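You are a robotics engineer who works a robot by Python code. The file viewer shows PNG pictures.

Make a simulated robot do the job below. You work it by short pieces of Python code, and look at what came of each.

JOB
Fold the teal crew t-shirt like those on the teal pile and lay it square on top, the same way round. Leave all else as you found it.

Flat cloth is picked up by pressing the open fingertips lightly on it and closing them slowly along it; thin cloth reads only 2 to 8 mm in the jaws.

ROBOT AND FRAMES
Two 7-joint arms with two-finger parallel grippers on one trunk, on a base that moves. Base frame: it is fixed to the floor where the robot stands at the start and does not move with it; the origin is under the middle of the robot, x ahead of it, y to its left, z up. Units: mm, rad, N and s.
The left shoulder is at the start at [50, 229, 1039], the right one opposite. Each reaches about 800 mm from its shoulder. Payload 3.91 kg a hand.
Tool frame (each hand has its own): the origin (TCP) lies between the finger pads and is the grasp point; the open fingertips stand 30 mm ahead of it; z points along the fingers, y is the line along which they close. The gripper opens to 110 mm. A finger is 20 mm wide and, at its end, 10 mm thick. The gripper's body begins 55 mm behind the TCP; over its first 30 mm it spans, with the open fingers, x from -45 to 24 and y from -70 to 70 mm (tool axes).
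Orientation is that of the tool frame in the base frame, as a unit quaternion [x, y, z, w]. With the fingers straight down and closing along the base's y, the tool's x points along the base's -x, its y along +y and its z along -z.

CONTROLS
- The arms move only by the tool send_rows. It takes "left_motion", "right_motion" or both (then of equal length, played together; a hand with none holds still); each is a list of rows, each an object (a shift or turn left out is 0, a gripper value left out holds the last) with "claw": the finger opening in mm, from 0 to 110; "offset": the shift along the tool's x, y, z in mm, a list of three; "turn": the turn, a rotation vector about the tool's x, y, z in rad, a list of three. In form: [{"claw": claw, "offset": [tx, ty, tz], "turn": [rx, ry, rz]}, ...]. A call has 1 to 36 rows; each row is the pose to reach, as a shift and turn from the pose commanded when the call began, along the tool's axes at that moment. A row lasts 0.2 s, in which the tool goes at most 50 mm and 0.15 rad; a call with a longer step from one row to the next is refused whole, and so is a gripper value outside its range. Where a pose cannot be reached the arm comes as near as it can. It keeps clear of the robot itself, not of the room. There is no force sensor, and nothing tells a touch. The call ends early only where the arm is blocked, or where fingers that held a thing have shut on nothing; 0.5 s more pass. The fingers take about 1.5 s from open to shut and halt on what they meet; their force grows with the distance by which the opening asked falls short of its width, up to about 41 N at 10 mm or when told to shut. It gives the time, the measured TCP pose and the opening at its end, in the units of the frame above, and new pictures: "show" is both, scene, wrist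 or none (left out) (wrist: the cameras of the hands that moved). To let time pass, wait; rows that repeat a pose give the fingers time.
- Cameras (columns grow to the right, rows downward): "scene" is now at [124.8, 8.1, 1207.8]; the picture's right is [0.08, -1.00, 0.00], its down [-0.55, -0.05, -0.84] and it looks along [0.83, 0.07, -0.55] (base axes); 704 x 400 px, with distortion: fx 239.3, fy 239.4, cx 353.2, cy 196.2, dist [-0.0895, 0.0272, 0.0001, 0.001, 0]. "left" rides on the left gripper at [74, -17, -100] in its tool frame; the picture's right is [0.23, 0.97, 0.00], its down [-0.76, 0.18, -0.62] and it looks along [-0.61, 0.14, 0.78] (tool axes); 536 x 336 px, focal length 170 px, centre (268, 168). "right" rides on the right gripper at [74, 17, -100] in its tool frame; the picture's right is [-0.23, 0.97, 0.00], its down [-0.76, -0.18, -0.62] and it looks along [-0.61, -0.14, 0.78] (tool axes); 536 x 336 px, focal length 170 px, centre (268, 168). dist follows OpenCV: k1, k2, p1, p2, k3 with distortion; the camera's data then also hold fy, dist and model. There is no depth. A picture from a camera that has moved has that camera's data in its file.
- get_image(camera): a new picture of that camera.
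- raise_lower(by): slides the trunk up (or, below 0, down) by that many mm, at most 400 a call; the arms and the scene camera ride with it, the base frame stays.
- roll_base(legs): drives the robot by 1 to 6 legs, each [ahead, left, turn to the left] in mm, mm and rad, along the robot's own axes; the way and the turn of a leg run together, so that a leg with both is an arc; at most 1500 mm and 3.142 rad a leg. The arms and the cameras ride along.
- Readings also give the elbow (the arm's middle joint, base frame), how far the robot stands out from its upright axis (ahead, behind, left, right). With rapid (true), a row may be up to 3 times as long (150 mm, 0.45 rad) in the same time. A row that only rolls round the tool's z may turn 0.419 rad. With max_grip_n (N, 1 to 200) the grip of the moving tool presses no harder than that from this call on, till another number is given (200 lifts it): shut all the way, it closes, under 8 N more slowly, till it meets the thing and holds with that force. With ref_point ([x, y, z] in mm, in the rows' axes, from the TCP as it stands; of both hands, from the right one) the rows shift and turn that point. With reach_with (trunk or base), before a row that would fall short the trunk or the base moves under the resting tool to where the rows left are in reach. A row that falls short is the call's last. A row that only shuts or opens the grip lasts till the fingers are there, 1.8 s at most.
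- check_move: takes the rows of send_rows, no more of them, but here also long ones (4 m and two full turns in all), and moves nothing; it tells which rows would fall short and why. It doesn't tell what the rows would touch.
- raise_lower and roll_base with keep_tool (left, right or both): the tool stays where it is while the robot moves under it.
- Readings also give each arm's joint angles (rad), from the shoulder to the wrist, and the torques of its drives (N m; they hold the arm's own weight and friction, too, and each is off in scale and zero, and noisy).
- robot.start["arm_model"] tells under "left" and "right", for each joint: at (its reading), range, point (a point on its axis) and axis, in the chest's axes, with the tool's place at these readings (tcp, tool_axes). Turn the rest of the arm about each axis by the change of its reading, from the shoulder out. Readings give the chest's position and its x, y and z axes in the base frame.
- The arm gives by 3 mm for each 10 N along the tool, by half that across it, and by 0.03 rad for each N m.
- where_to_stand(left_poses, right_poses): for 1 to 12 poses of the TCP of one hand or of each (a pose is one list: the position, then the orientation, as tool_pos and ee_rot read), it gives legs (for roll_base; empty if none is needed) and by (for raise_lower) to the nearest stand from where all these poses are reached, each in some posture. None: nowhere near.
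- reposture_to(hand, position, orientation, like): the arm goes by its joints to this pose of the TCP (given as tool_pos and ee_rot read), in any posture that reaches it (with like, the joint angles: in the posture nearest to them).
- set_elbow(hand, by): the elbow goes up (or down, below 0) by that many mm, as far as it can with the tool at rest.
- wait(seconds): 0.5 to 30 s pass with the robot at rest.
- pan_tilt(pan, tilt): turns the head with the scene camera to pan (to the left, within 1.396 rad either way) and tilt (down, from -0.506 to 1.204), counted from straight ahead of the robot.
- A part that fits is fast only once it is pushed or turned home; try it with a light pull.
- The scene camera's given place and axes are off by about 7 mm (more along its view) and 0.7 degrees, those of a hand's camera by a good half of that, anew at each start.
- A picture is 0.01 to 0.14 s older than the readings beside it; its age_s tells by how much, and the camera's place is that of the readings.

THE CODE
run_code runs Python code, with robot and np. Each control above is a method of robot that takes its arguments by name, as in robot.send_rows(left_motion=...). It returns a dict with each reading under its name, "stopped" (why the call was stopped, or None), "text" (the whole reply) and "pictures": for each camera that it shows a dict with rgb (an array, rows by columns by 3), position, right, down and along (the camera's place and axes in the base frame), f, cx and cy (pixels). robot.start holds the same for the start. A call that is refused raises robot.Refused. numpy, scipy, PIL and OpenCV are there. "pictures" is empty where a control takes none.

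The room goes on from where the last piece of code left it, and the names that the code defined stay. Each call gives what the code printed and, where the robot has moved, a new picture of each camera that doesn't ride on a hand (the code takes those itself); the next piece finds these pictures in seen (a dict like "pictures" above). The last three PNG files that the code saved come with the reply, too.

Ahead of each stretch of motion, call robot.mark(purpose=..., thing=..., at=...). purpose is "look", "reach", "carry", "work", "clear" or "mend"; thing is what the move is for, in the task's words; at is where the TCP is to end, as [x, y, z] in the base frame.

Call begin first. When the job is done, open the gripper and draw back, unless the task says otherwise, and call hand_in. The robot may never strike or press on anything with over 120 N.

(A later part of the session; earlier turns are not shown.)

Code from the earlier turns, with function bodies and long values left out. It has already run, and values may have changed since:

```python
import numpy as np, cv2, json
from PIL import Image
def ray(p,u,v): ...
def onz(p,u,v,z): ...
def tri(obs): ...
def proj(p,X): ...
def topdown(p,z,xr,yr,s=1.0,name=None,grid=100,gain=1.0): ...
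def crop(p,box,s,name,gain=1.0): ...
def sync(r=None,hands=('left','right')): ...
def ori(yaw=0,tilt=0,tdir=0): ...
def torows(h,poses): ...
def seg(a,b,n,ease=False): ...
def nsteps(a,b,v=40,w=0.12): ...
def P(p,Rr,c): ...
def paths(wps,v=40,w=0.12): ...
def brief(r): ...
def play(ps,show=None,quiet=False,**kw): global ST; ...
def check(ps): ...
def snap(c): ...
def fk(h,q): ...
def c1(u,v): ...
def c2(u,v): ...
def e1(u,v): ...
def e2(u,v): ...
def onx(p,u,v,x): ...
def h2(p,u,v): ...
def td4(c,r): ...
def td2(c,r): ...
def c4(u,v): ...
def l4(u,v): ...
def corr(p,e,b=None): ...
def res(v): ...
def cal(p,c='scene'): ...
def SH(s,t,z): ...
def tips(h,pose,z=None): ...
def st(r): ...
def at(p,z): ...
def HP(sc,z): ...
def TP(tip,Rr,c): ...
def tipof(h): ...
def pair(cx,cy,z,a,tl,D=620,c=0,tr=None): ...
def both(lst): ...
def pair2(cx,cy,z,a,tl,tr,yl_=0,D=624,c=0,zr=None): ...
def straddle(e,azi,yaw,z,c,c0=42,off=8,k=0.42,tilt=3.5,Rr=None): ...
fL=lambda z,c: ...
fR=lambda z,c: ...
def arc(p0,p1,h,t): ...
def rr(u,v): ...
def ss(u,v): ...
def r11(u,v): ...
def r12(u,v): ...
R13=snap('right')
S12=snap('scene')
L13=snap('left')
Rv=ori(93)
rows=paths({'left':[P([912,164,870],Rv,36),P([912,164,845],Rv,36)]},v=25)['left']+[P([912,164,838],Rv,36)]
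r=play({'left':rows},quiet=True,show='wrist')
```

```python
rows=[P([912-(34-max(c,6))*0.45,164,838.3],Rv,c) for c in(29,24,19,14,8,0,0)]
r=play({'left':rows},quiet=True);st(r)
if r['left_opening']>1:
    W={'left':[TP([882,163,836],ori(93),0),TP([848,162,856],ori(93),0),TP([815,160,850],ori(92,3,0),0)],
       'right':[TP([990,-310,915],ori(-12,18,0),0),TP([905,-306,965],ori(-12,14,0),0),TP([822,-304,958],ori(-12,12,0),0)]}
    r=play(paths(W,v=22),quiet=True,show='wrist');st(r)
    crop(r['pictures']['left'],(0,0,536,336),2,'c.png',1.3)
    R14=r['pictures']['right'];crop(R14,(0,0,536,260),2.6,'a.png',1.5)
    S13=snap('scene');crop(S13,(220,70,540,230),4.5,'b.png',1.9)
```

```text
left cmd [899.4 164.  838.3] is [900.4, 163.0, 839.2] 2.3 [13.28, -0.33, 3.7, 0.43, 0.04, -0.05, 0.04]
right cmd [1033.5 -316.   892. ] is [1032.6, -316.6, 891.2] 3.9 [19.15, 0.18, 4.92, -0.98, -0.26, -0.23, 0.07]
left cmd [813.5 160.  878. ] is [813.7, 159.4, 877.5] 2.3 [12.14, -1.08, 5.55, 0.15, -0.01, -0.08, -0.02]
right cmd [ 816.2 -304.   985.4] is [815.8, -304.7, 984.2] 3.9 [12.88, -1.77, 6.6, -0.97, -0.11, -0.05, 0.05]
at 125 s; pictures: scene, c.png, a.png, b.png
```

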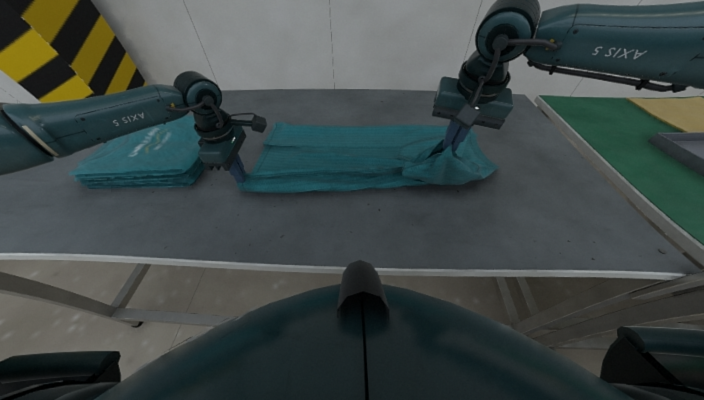

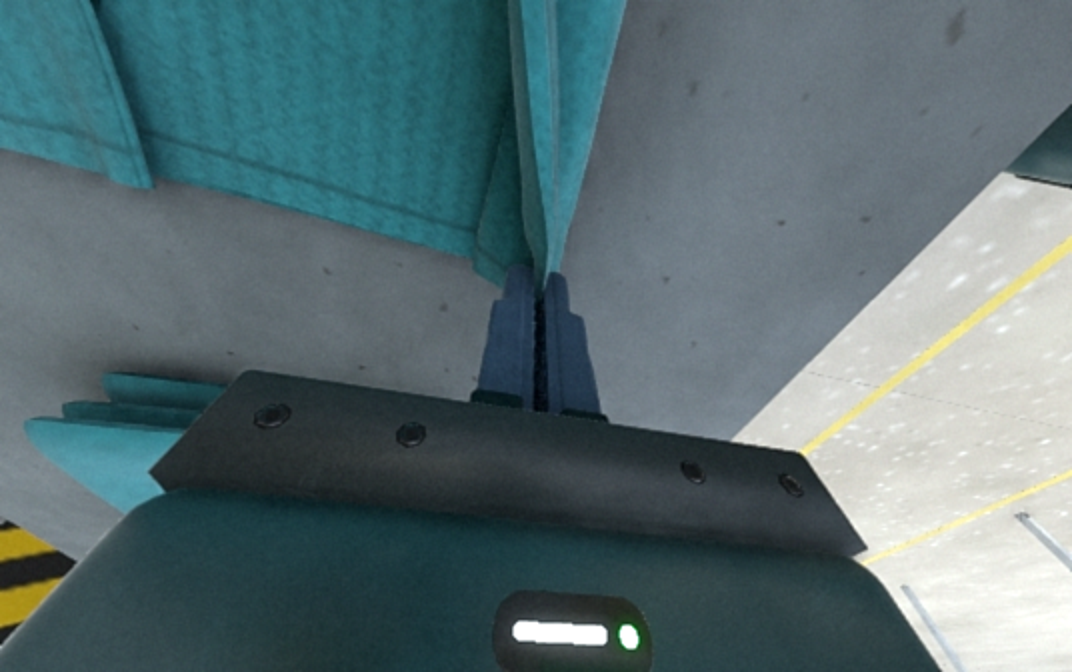

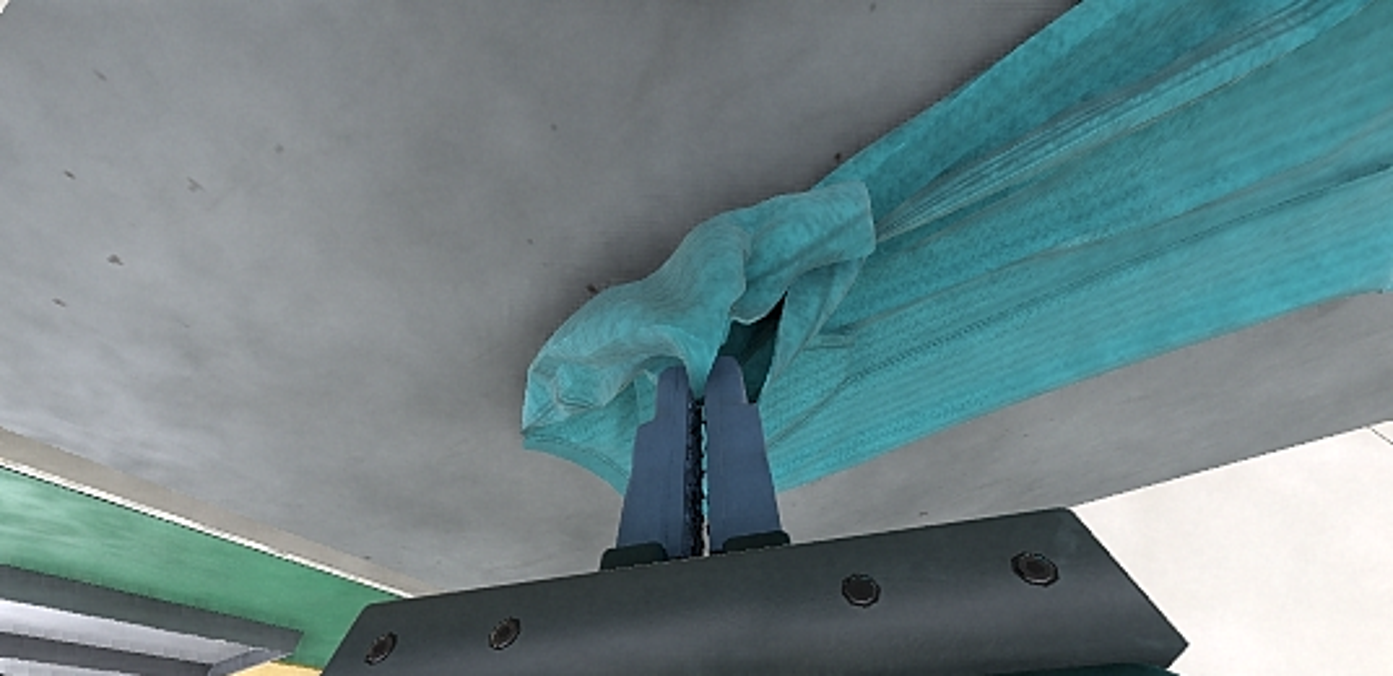

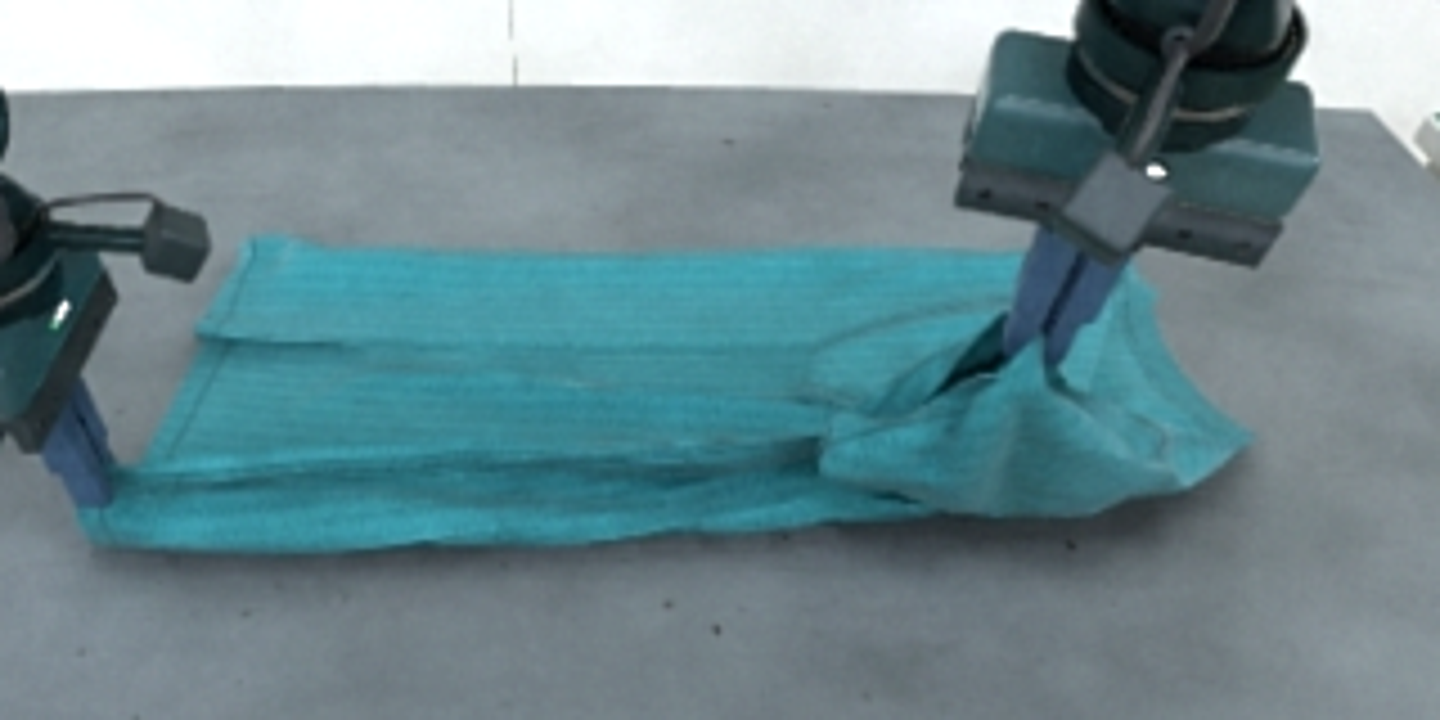

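```python
crop(R14,(190,55,360,185),7.5,'a.png',1.8)
crop(S13,(390,125,510,200),11,'b.png',2.2)
```

```text
at 125 s; pictures: a.png, b.png
```

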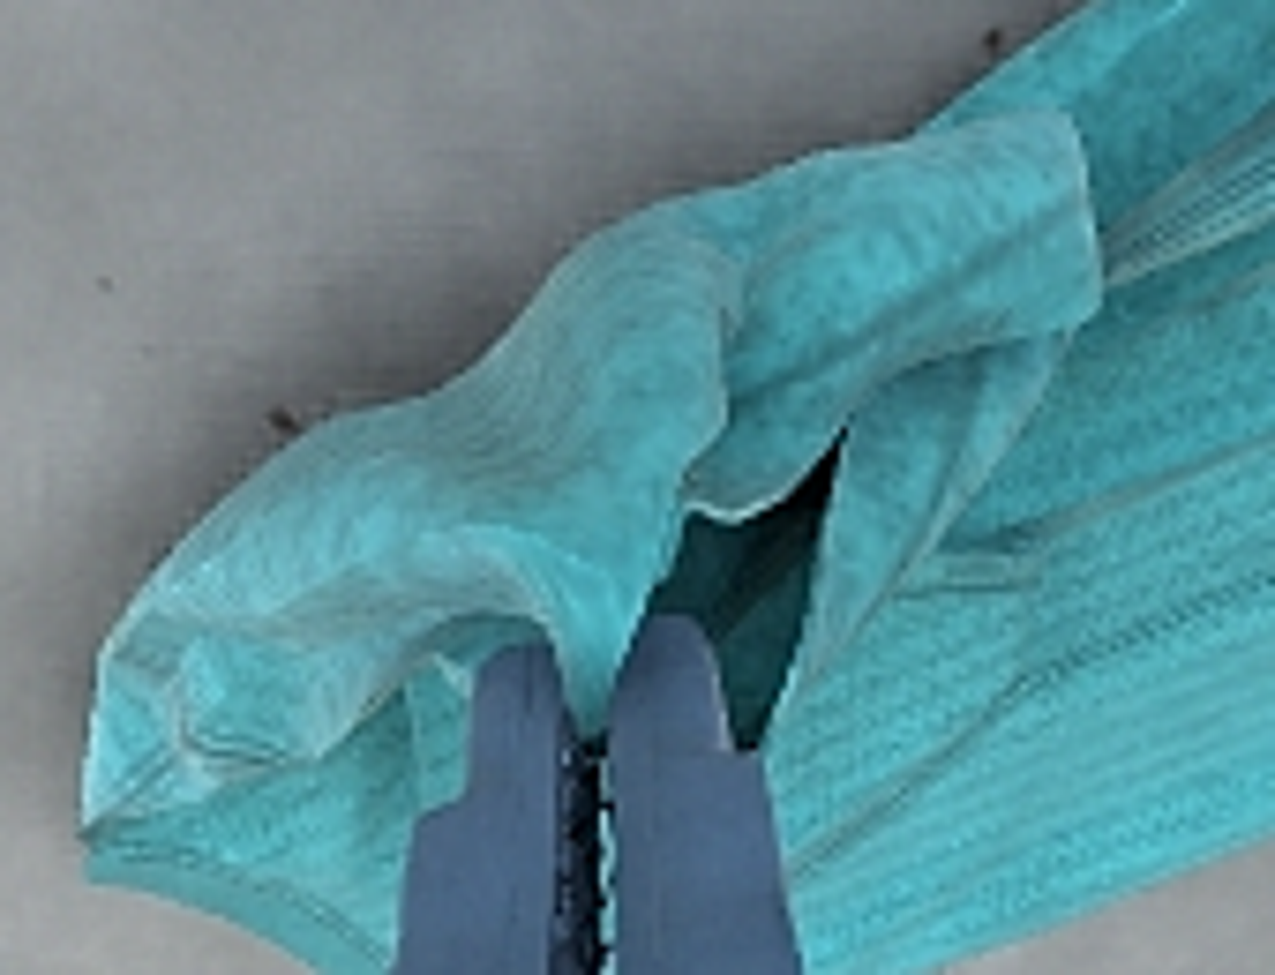

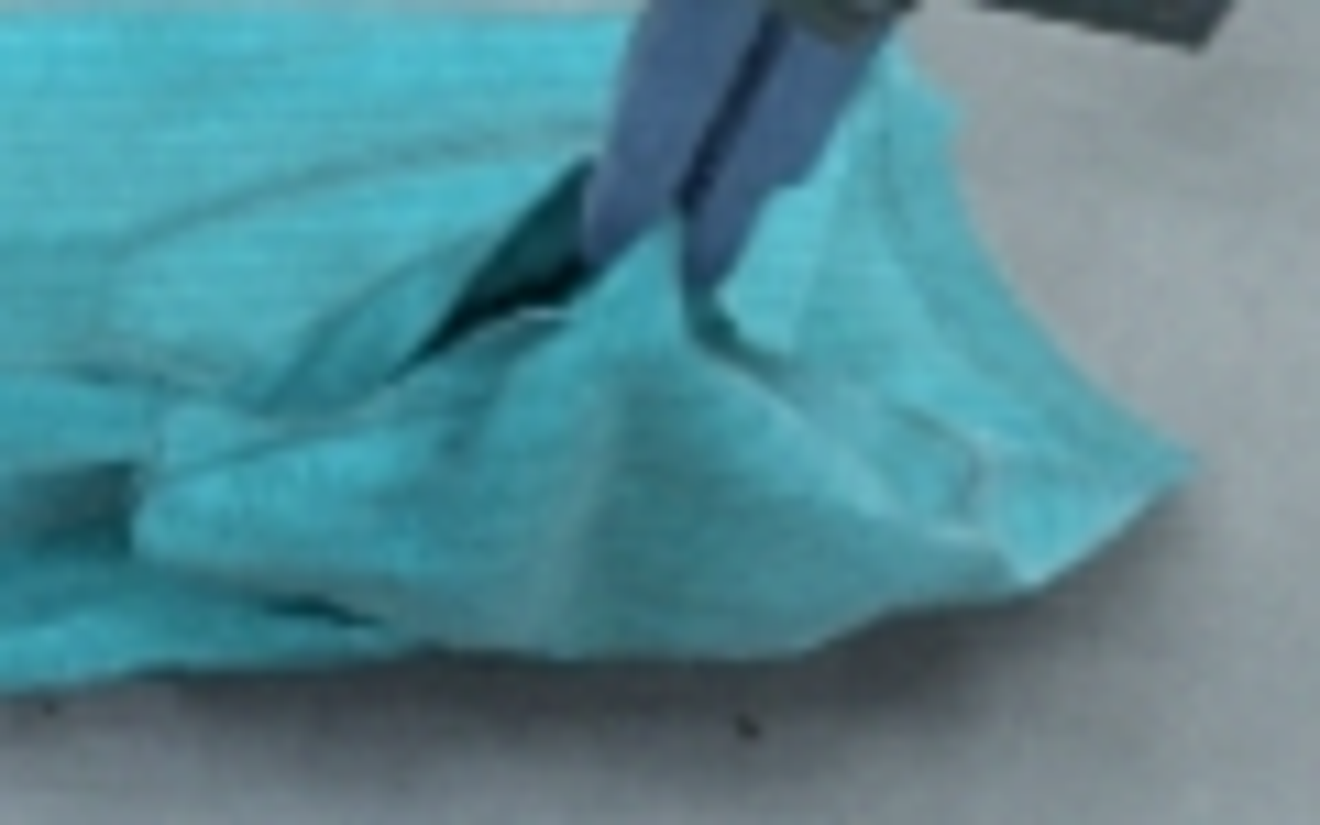

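```python
W={'left':[TP([838,162,858],ori(93,2,0),0),TP([866,163,843],ori(94),0),TP([882,164,818],ori(94),0)],
   'right':[TP([885,-305,958],ori(-12,12,0),0),TP([952,-305,915],ori(-12,14,0),0),TP([988,-305,845],ori(-12,15,0),0)]}
r=play(paths(W,v=22),quiet=True,show='wrist');st(r)
crop(r['pictures']['left'],(0,0,536,336),2,'c.png',1.3)
R14=r['pictures']['right'];crop(R14,(0,0,536,260),2.6,'a.png',1.5)
S13=snap('scene');topdown(cal(S13),812,(780,1200),(-560,240),1.7,'td.png',grid=50,gain=1.6);
```

```text
left cmd [882. 164. 846.] is [882.3, 164.0, 845.5] 2.3 [14.36, -0.15, 4.51, 0.71, -0.11, -0.15, 0.06]
right cmd [ 980.8 -305.   872. ] is [980.3, -304.9, 870.4] 3.9 [18.51, 0.66, 5.8, -0.4, -0.27, -0.17, 0.13]
at 128 s; pictures: scene, c.png, a.png, td.png
```

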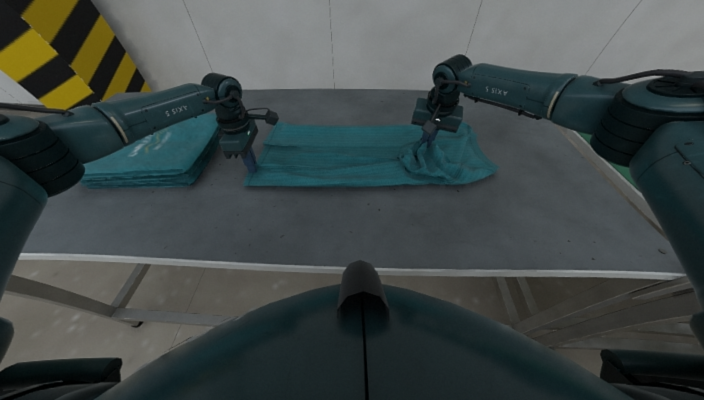

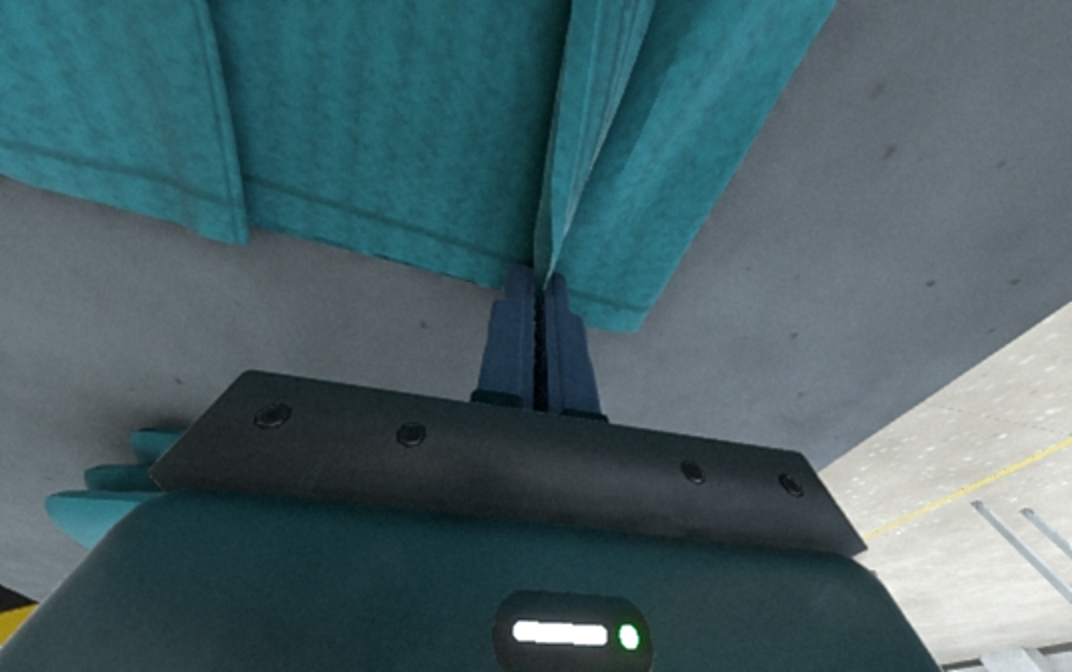

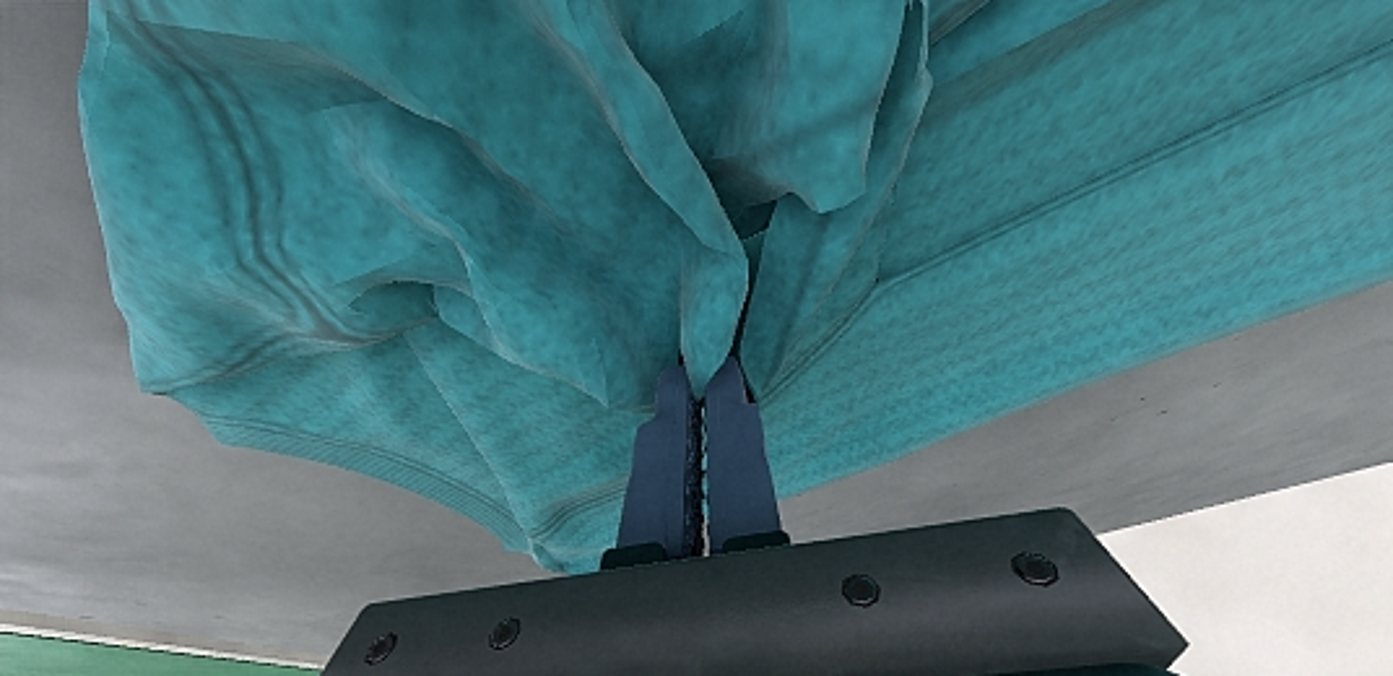

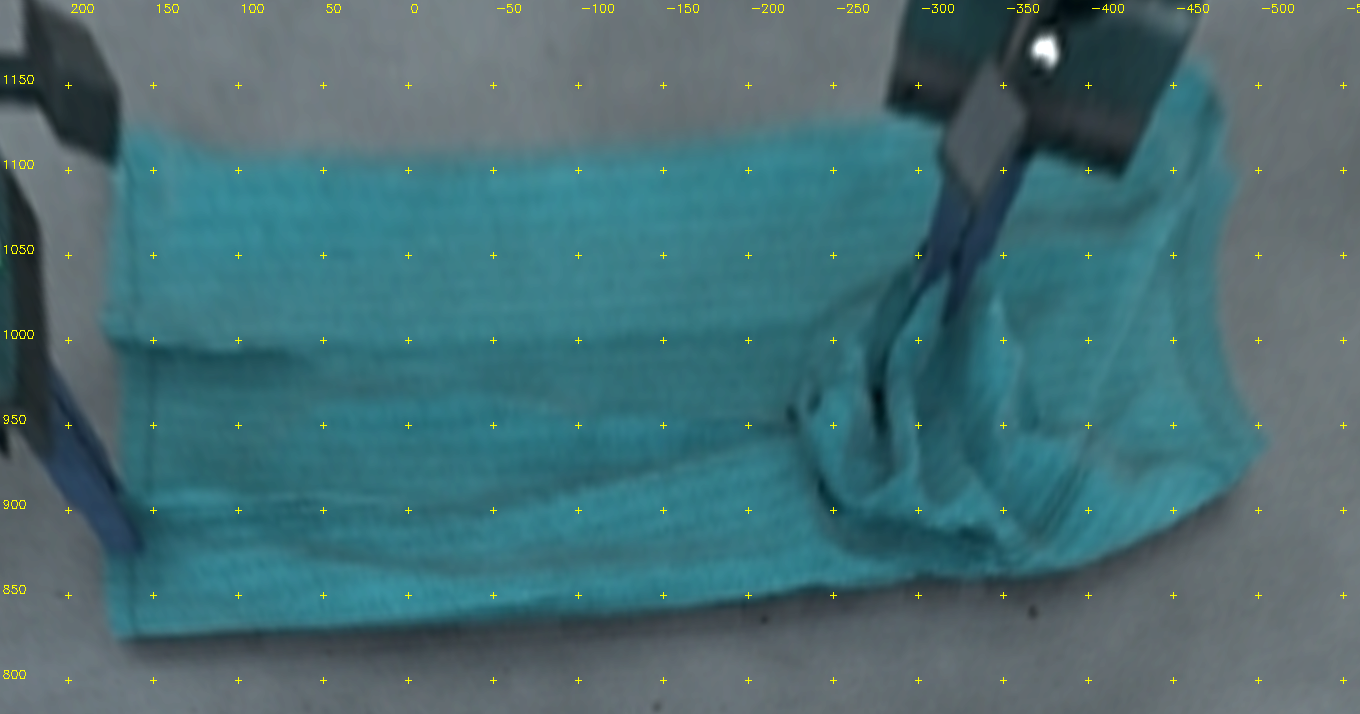

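```python
Rv=ori(-12,15,0)
rows=[TP([992,-305,836],Rv,0),TP([992,-305,836],Rv,16),TP([992,-305,837],Rv,30),TP([993,-305,858],Rv,34),TP([990,-305,885],Rv,40)]
rows+=seg(rows[-1],TP([985,-310,915],ori(-60,10,0),50),6)
r=play({'right':rows},quiet=True,show='wrist');st(r)
R15=r['pictures']['right'];R15c=cal(R15,'right')
crop(R15,(110,0,380,190),5,'a.png',1.6)
topdown(R15c,828,(820,1120),(-500,-180),3.5,'b.png',grid=50,gain=1.5)
S14=snap('scene');crop(S14,(380,115,510,195),10,'c.png',2.1)
```

```text
left cmd [882. 164. 846.] is [882.4, 163.7, 845.5] 2.3 [14.63, -0.18, 4.82, 0.58, -0.02, -0.02, 0.02]
right cmd [ 980.1 -310.   942.6] is [979.7, -310.5, 941.1] 49.9 [18.84, -0.35, 5.63, -0.74, -0.18, -0.13, 0.02]
at 131 s; pictures: scene, a.png, b.png, c.png
```

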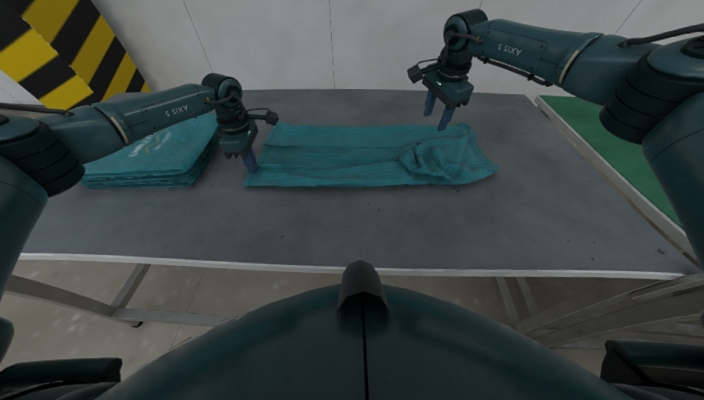

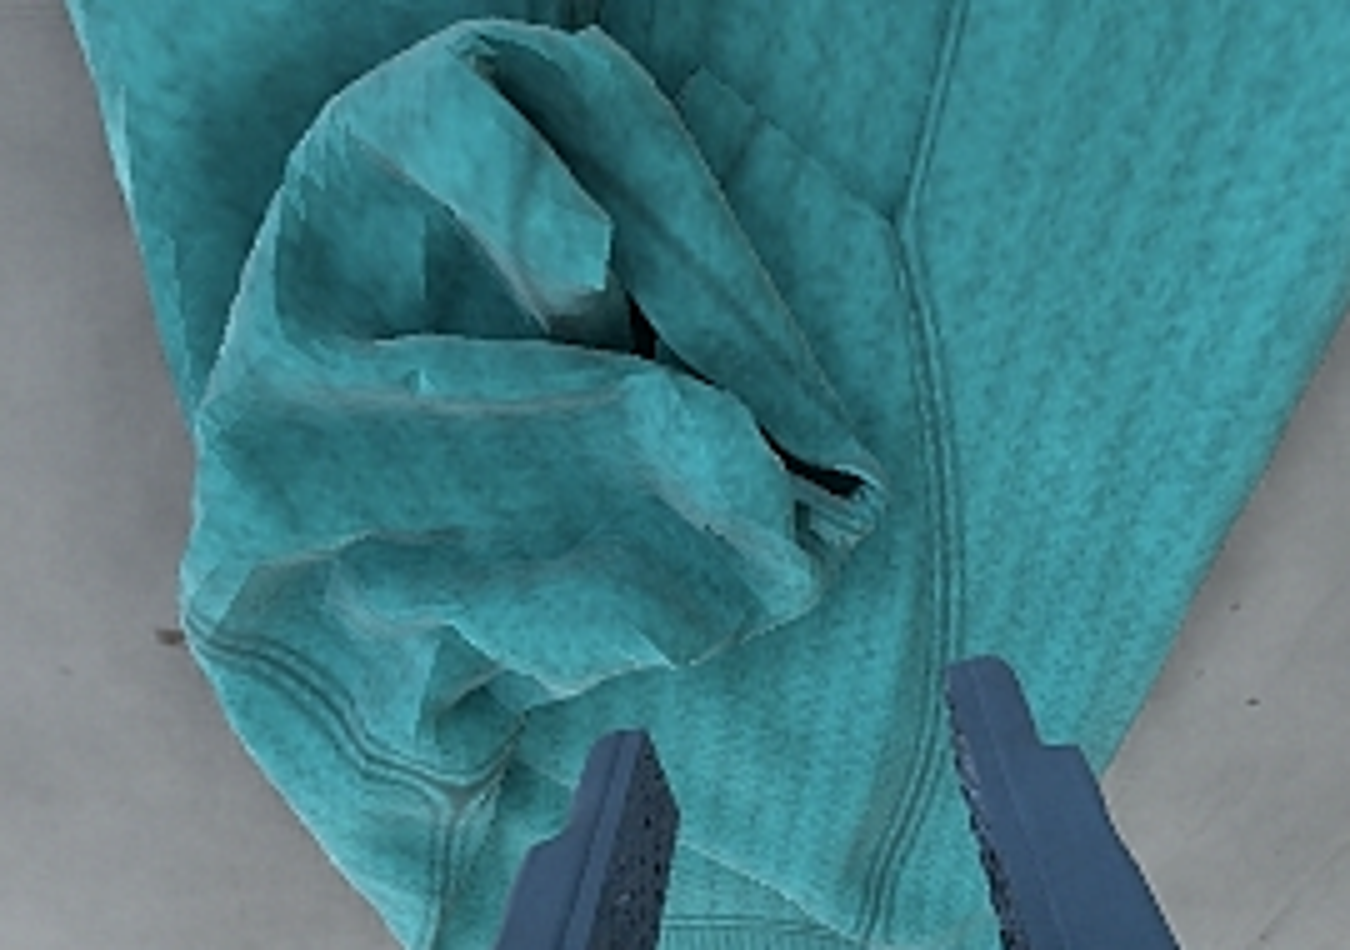

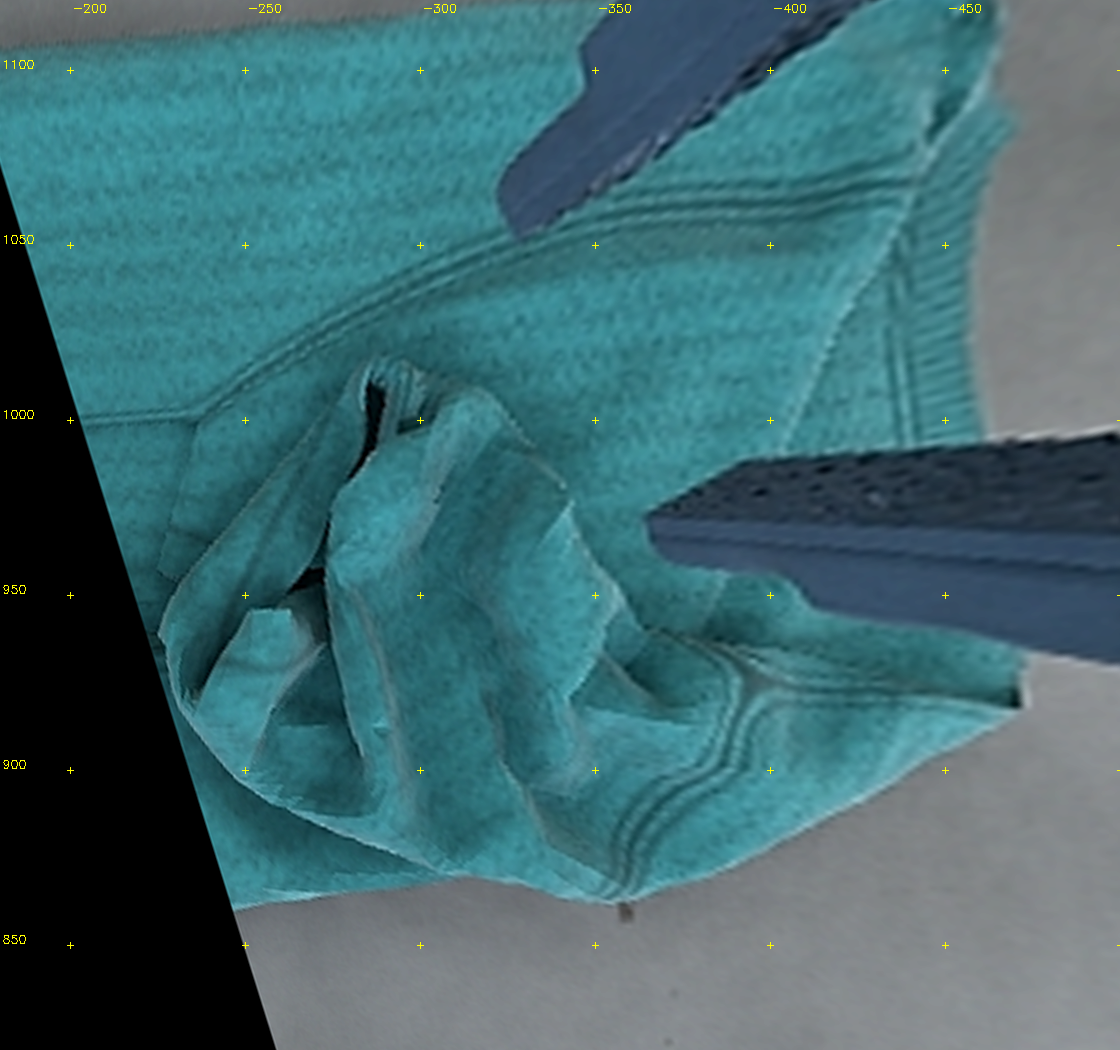

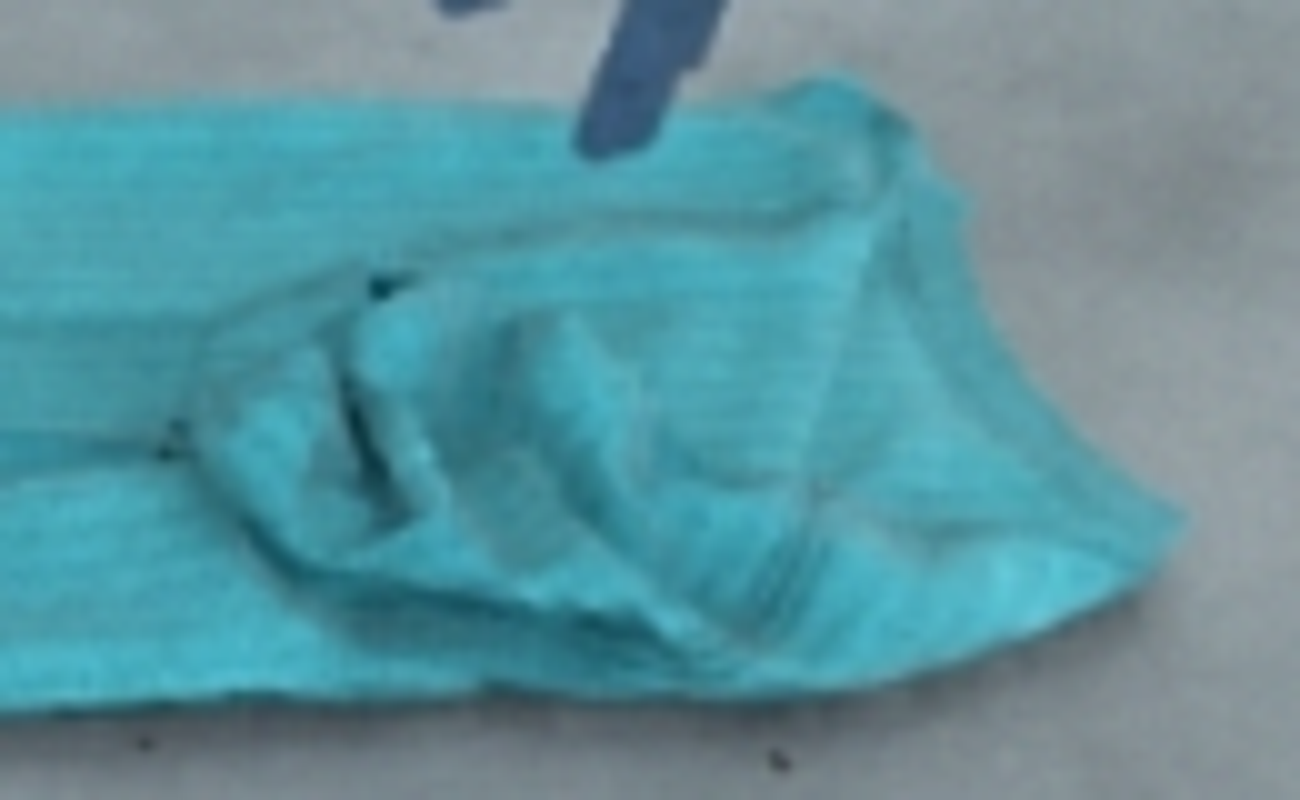

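```python
S14c=cal(S14)
im=np.array(Image.open('c.png'))
def r15(u,v): return (R15c,110+u/5-.5,v/5-.5)
for a in[(660,368),(725,395),(810,590),(675,665),(875,490),(608,250),(420,380),(445,790),(290,160)]:
    X=[onz(*r15(*a),z) for z in(810,820,830,840,850,860)]
    pts=np.array([proj(S14c,x) for x in X]);pts=((pts+.5-[380,115])*10).astype(np.int32)
    cv2.polylines(im,[pts],False,(255,255,0),1)
    for q in pts: cv2.circle(im,tuple(int(x) for x in q),2,(255,0,0),-1)
    cv2.putText(im,str(a),tuple(int(x) for x in pts[0]),0,0.4,(255,255,255),1)
    print(a,X[1].round(),X[3].round())
Image.fromarray(im).save('a.png')
```

```text
(660, 368) [ 960. -275.  820.] [ 958. -271.  840.]
(725, 395) [ 975. -277.  820.] [ 972. -273.  840.]
(810, 590) [1009. -317.  820.] [1002. -309.  840.]
(675, 665) [ 978. -347.  820.] [ 975. -336.  840.]
(875, 490) [1017. -289.  820.] [1010. -283.  840.]
(608, 250) [ 946. -257.  820.] [ 946. -255.  840.]
(420, 380) [ 911. -290.  820.] [ 914. -285.  840.]
(445, 790) [ 920. -400.  820.] [ 922. -385.  840.]
(290, 160) [ 889. -259.  820.] [ 894. -256.  840.]
at 131 s; pictures: a.png
```

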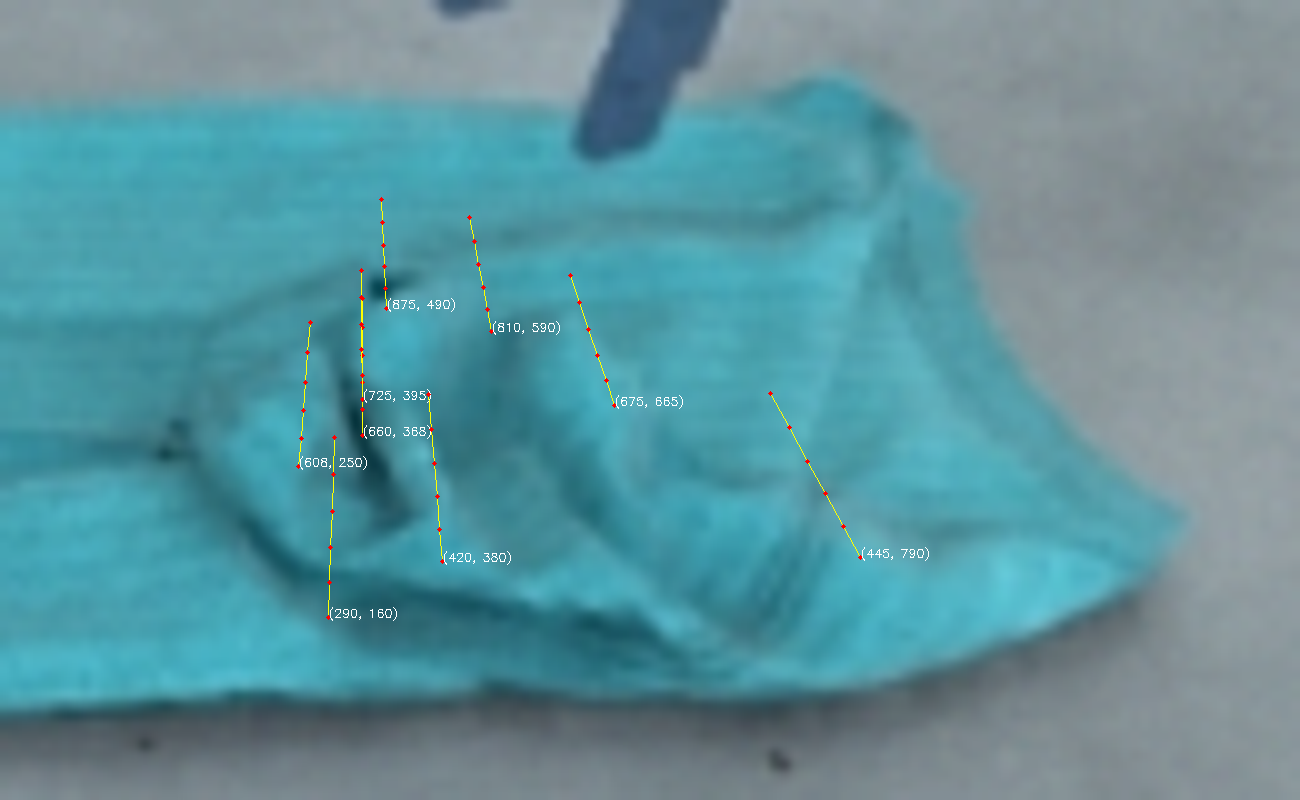

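```python
robot.mark(purpose='mend',thing='sleeve of the teal crew t-shirt',at=[957,-286,858])
Rv=ori(-5,10,0)
rows=paths({'right':[TP([963,-286,866],Rv,36),TP([963,-286,842],Rv,36),TP([963,-286,832],Rv,36)]},v=18,w=0.14)['right']
rows+=[TP([963,-286+(36-max(c,6))*0.33,832],Rv,c) for c in(29,22,15,8,0,0)]
r=play({'right':rows},quiet=True);st(r)
if r['right_opening']>1:
    r=play(paths({'right':[TP([965,-290,862],Rv,0),TP([972,-345,885],Rv,0)]},v=18),quiet=True);st(r)
R16=snap('right');crop(R16,(60,0,480,240),3,'a.png',1.6)
S15=snap('scene');crop(S15,(380,110,510,195),10,'b.png',2.1)
```

```text
left cmd [882. 164. 846.] is [882.3, 163.8, 845.5] 2.3 [14.1, 0.1, 4.74, 0.38, -0.02, -0.05, 0.04]
right cmd [ 958.1 -276.1  859.6] is [957.7, -276.6, 858.1] 3.5 [18.36, -0.57, 6.08, -0.8, -0.12, -0.1, 0.06]
left cmd [882. 164. 846.] is [882.4, 163.8, 845.6] 2.3 [14.4, -0.38, 4.63, 0.59, -0.06, -0.02, 0.03]
right cmd [ 967.1 -345.   912.6] is [966.8, -345.8, 911.0] 3.5 [17.96, -0.82, 5.87, -0.94, -0.2, -0.01, 0.07]
at 137 s; pictures: scene, a.png, b.png
```

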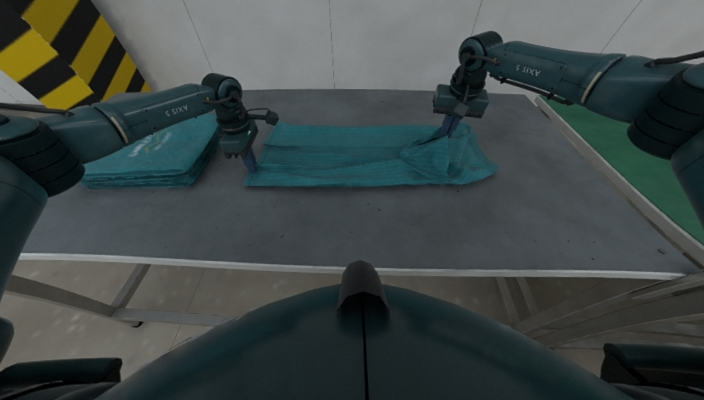

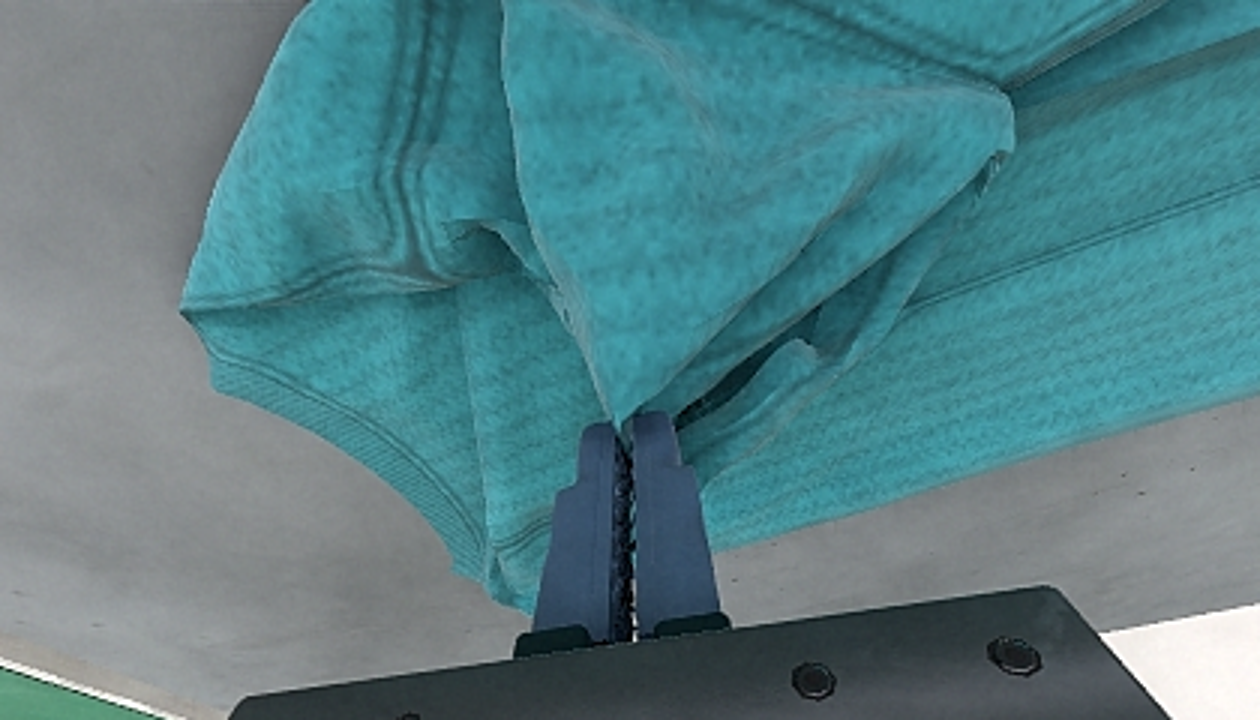

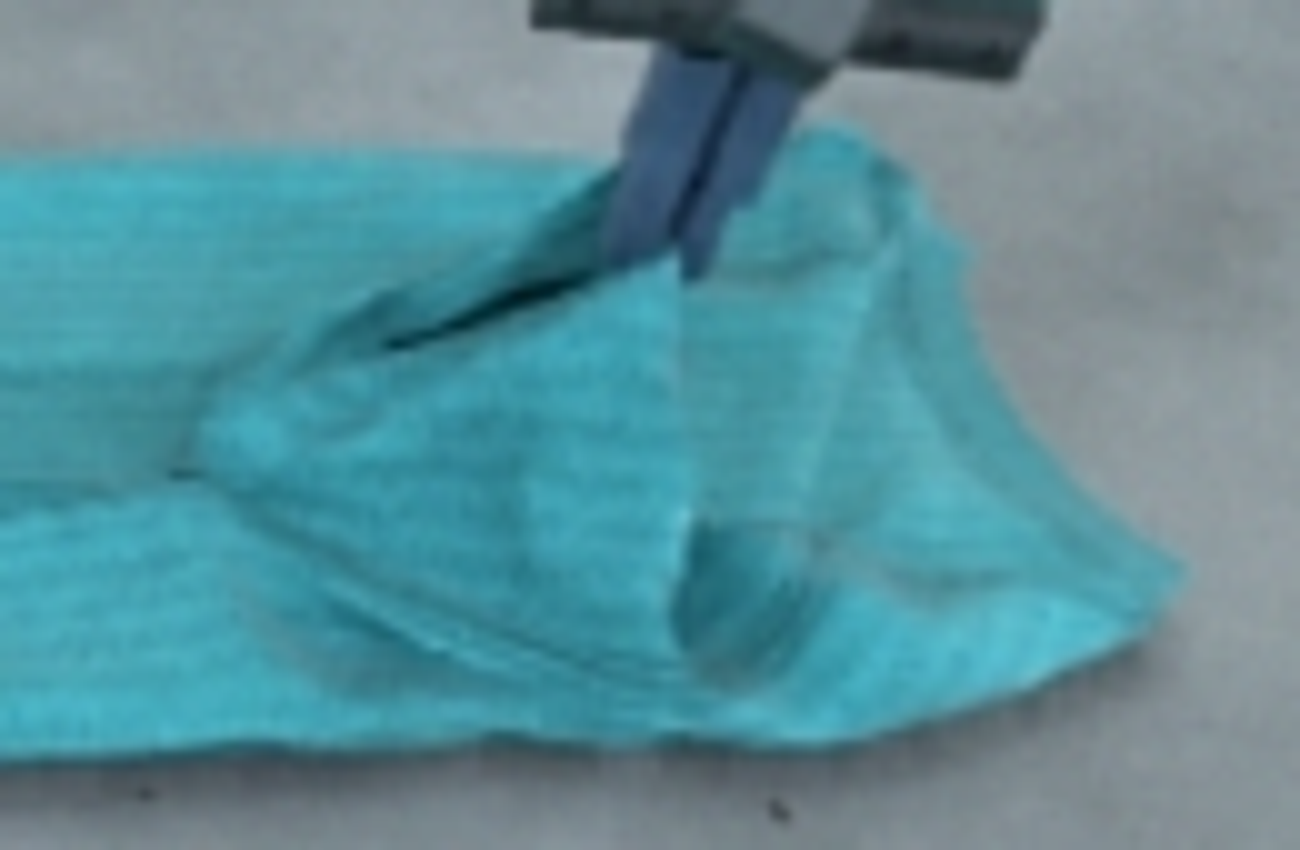

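```python
Rv=ori(-5,17,0)
r=play(paths({'right':[TP([1000,-350,862],Rv,0),TP([1014,-352,830],Rv,0),TP([1015,-352,818],Rv,0)]},v=14),quiet=True,show='wrist');st(r)
R16=r['pictures']['right'];crop(R16,(60,0,480,240),3,'a.png',1.6)
S15=snap('scene');crop(S15,(380,110,510,195),10,'b.png',2.1)
```

```text
left cmd [882. 164. 846.] is [882.2, 163.9, 845.7] 2.3 [14.03, -0.52, 4.98, 0.2, -0.01, -0.14, -0.01]
right cmd [1006.8 -352.   844.8] is [1006.4, -351.9, 844.6] 3.5 [17.33, 0.02, 4.39, -0.62, -0.15, -0.12, 0.02]
at 139 s; pictures: scene, a.png, b.png
```

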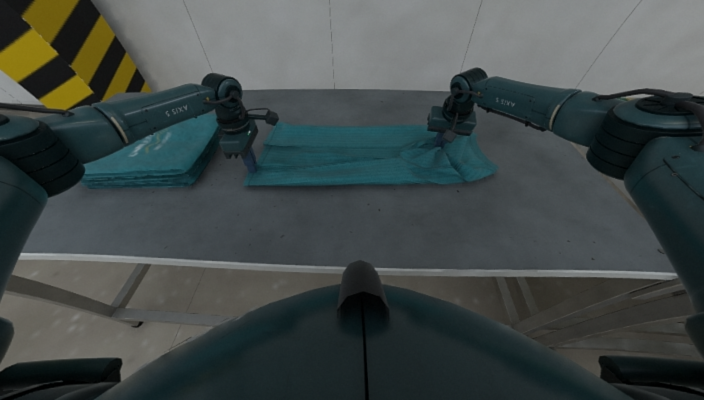

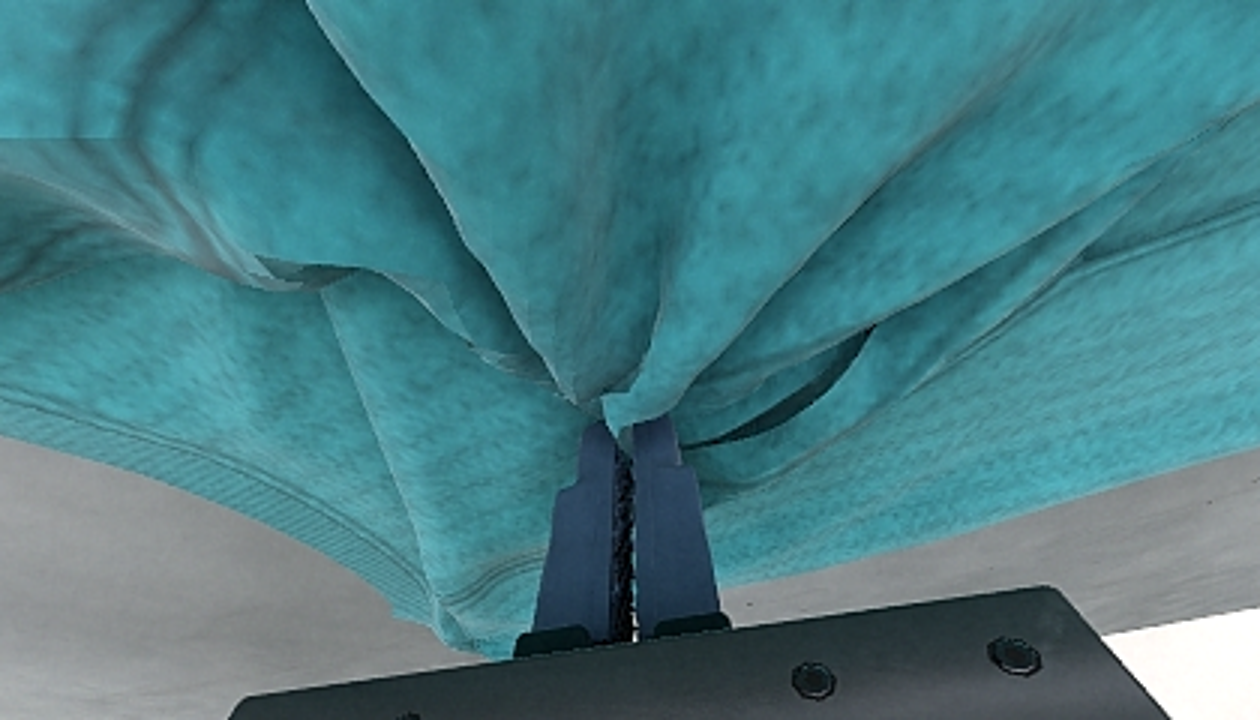

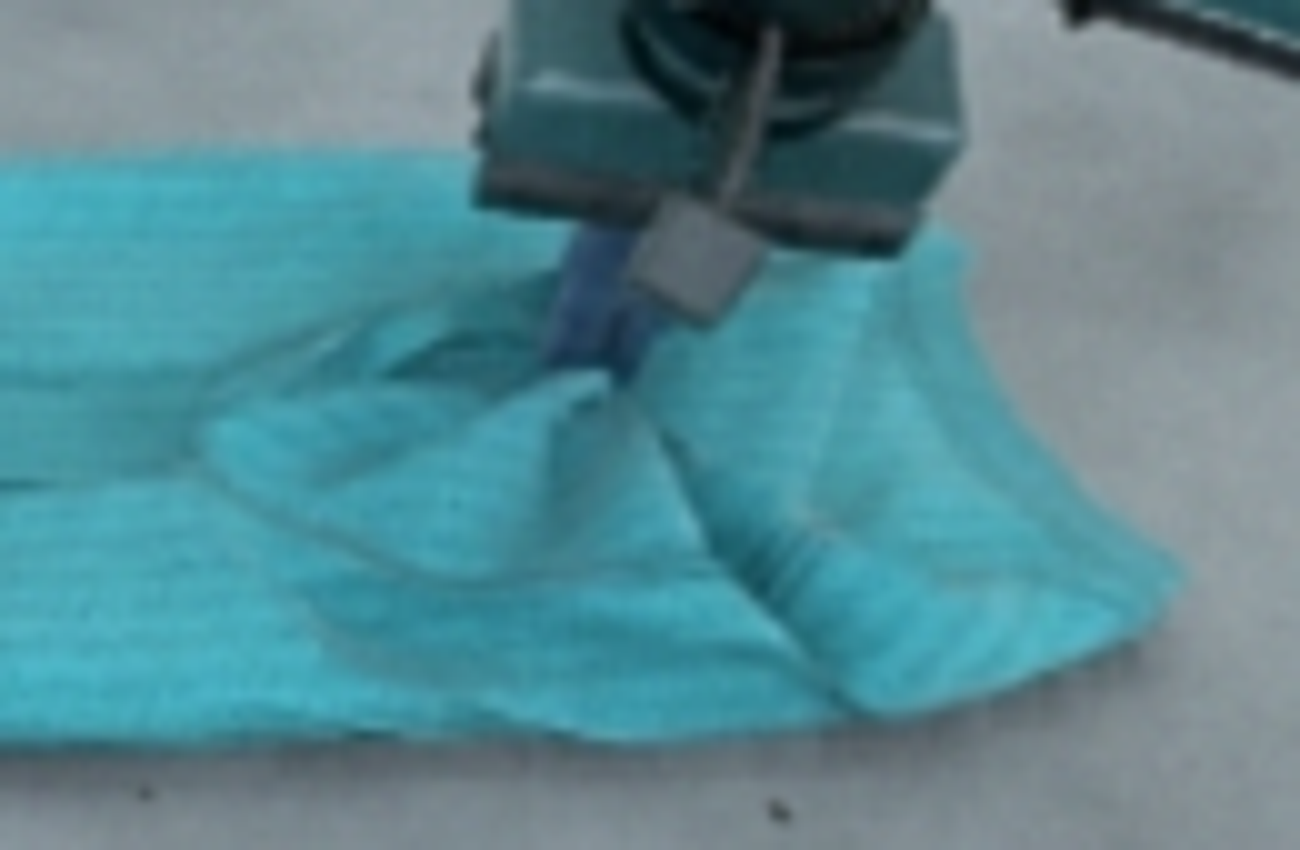

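```python
rows=[TP([1015,-352,820],Rv,14),TP([1015,-352,822],Rv,26),TP([1017,-352,845],Rv,30)]
rows+=seg(rows[-1],TP([985,-370,885],ori(-40,10,0),38),5)
rows+=seg(rows[-1],TP([940,-405,885],ori(-70,3,0),38),4)
r=play({'right':rows},quiet=True,show='wrist');st(r)
R17=r['pictures']['right'];R17c=cal(R17,'right')
crop(R17,(110,0,420,220),4,'a.png',1.6)
topdown(R17c,822,(820,1170),(-520,-250),3.2,'b.png',grid=50,gain=1.5)
S16=snap('scene');crop(S16,(380,110,510,195),10,'c.png',2.1)
```

```text
left cmd [882. 164. 846.] is [882.3, 163.9, 845.6] 2.3 [14.69, 0.03, 4.78, 0.5, -0.07, -0.12, 0.04]
right cmd [ 938.5 -405.   913. ] is [937.5, -405.5, 911.4] 36.7 [16.87, -0.99, 6.26, -1.11, 0.13, 0.1, 0.0]
at 142 s; pictures: scene, a.png, b.png, c.png
```

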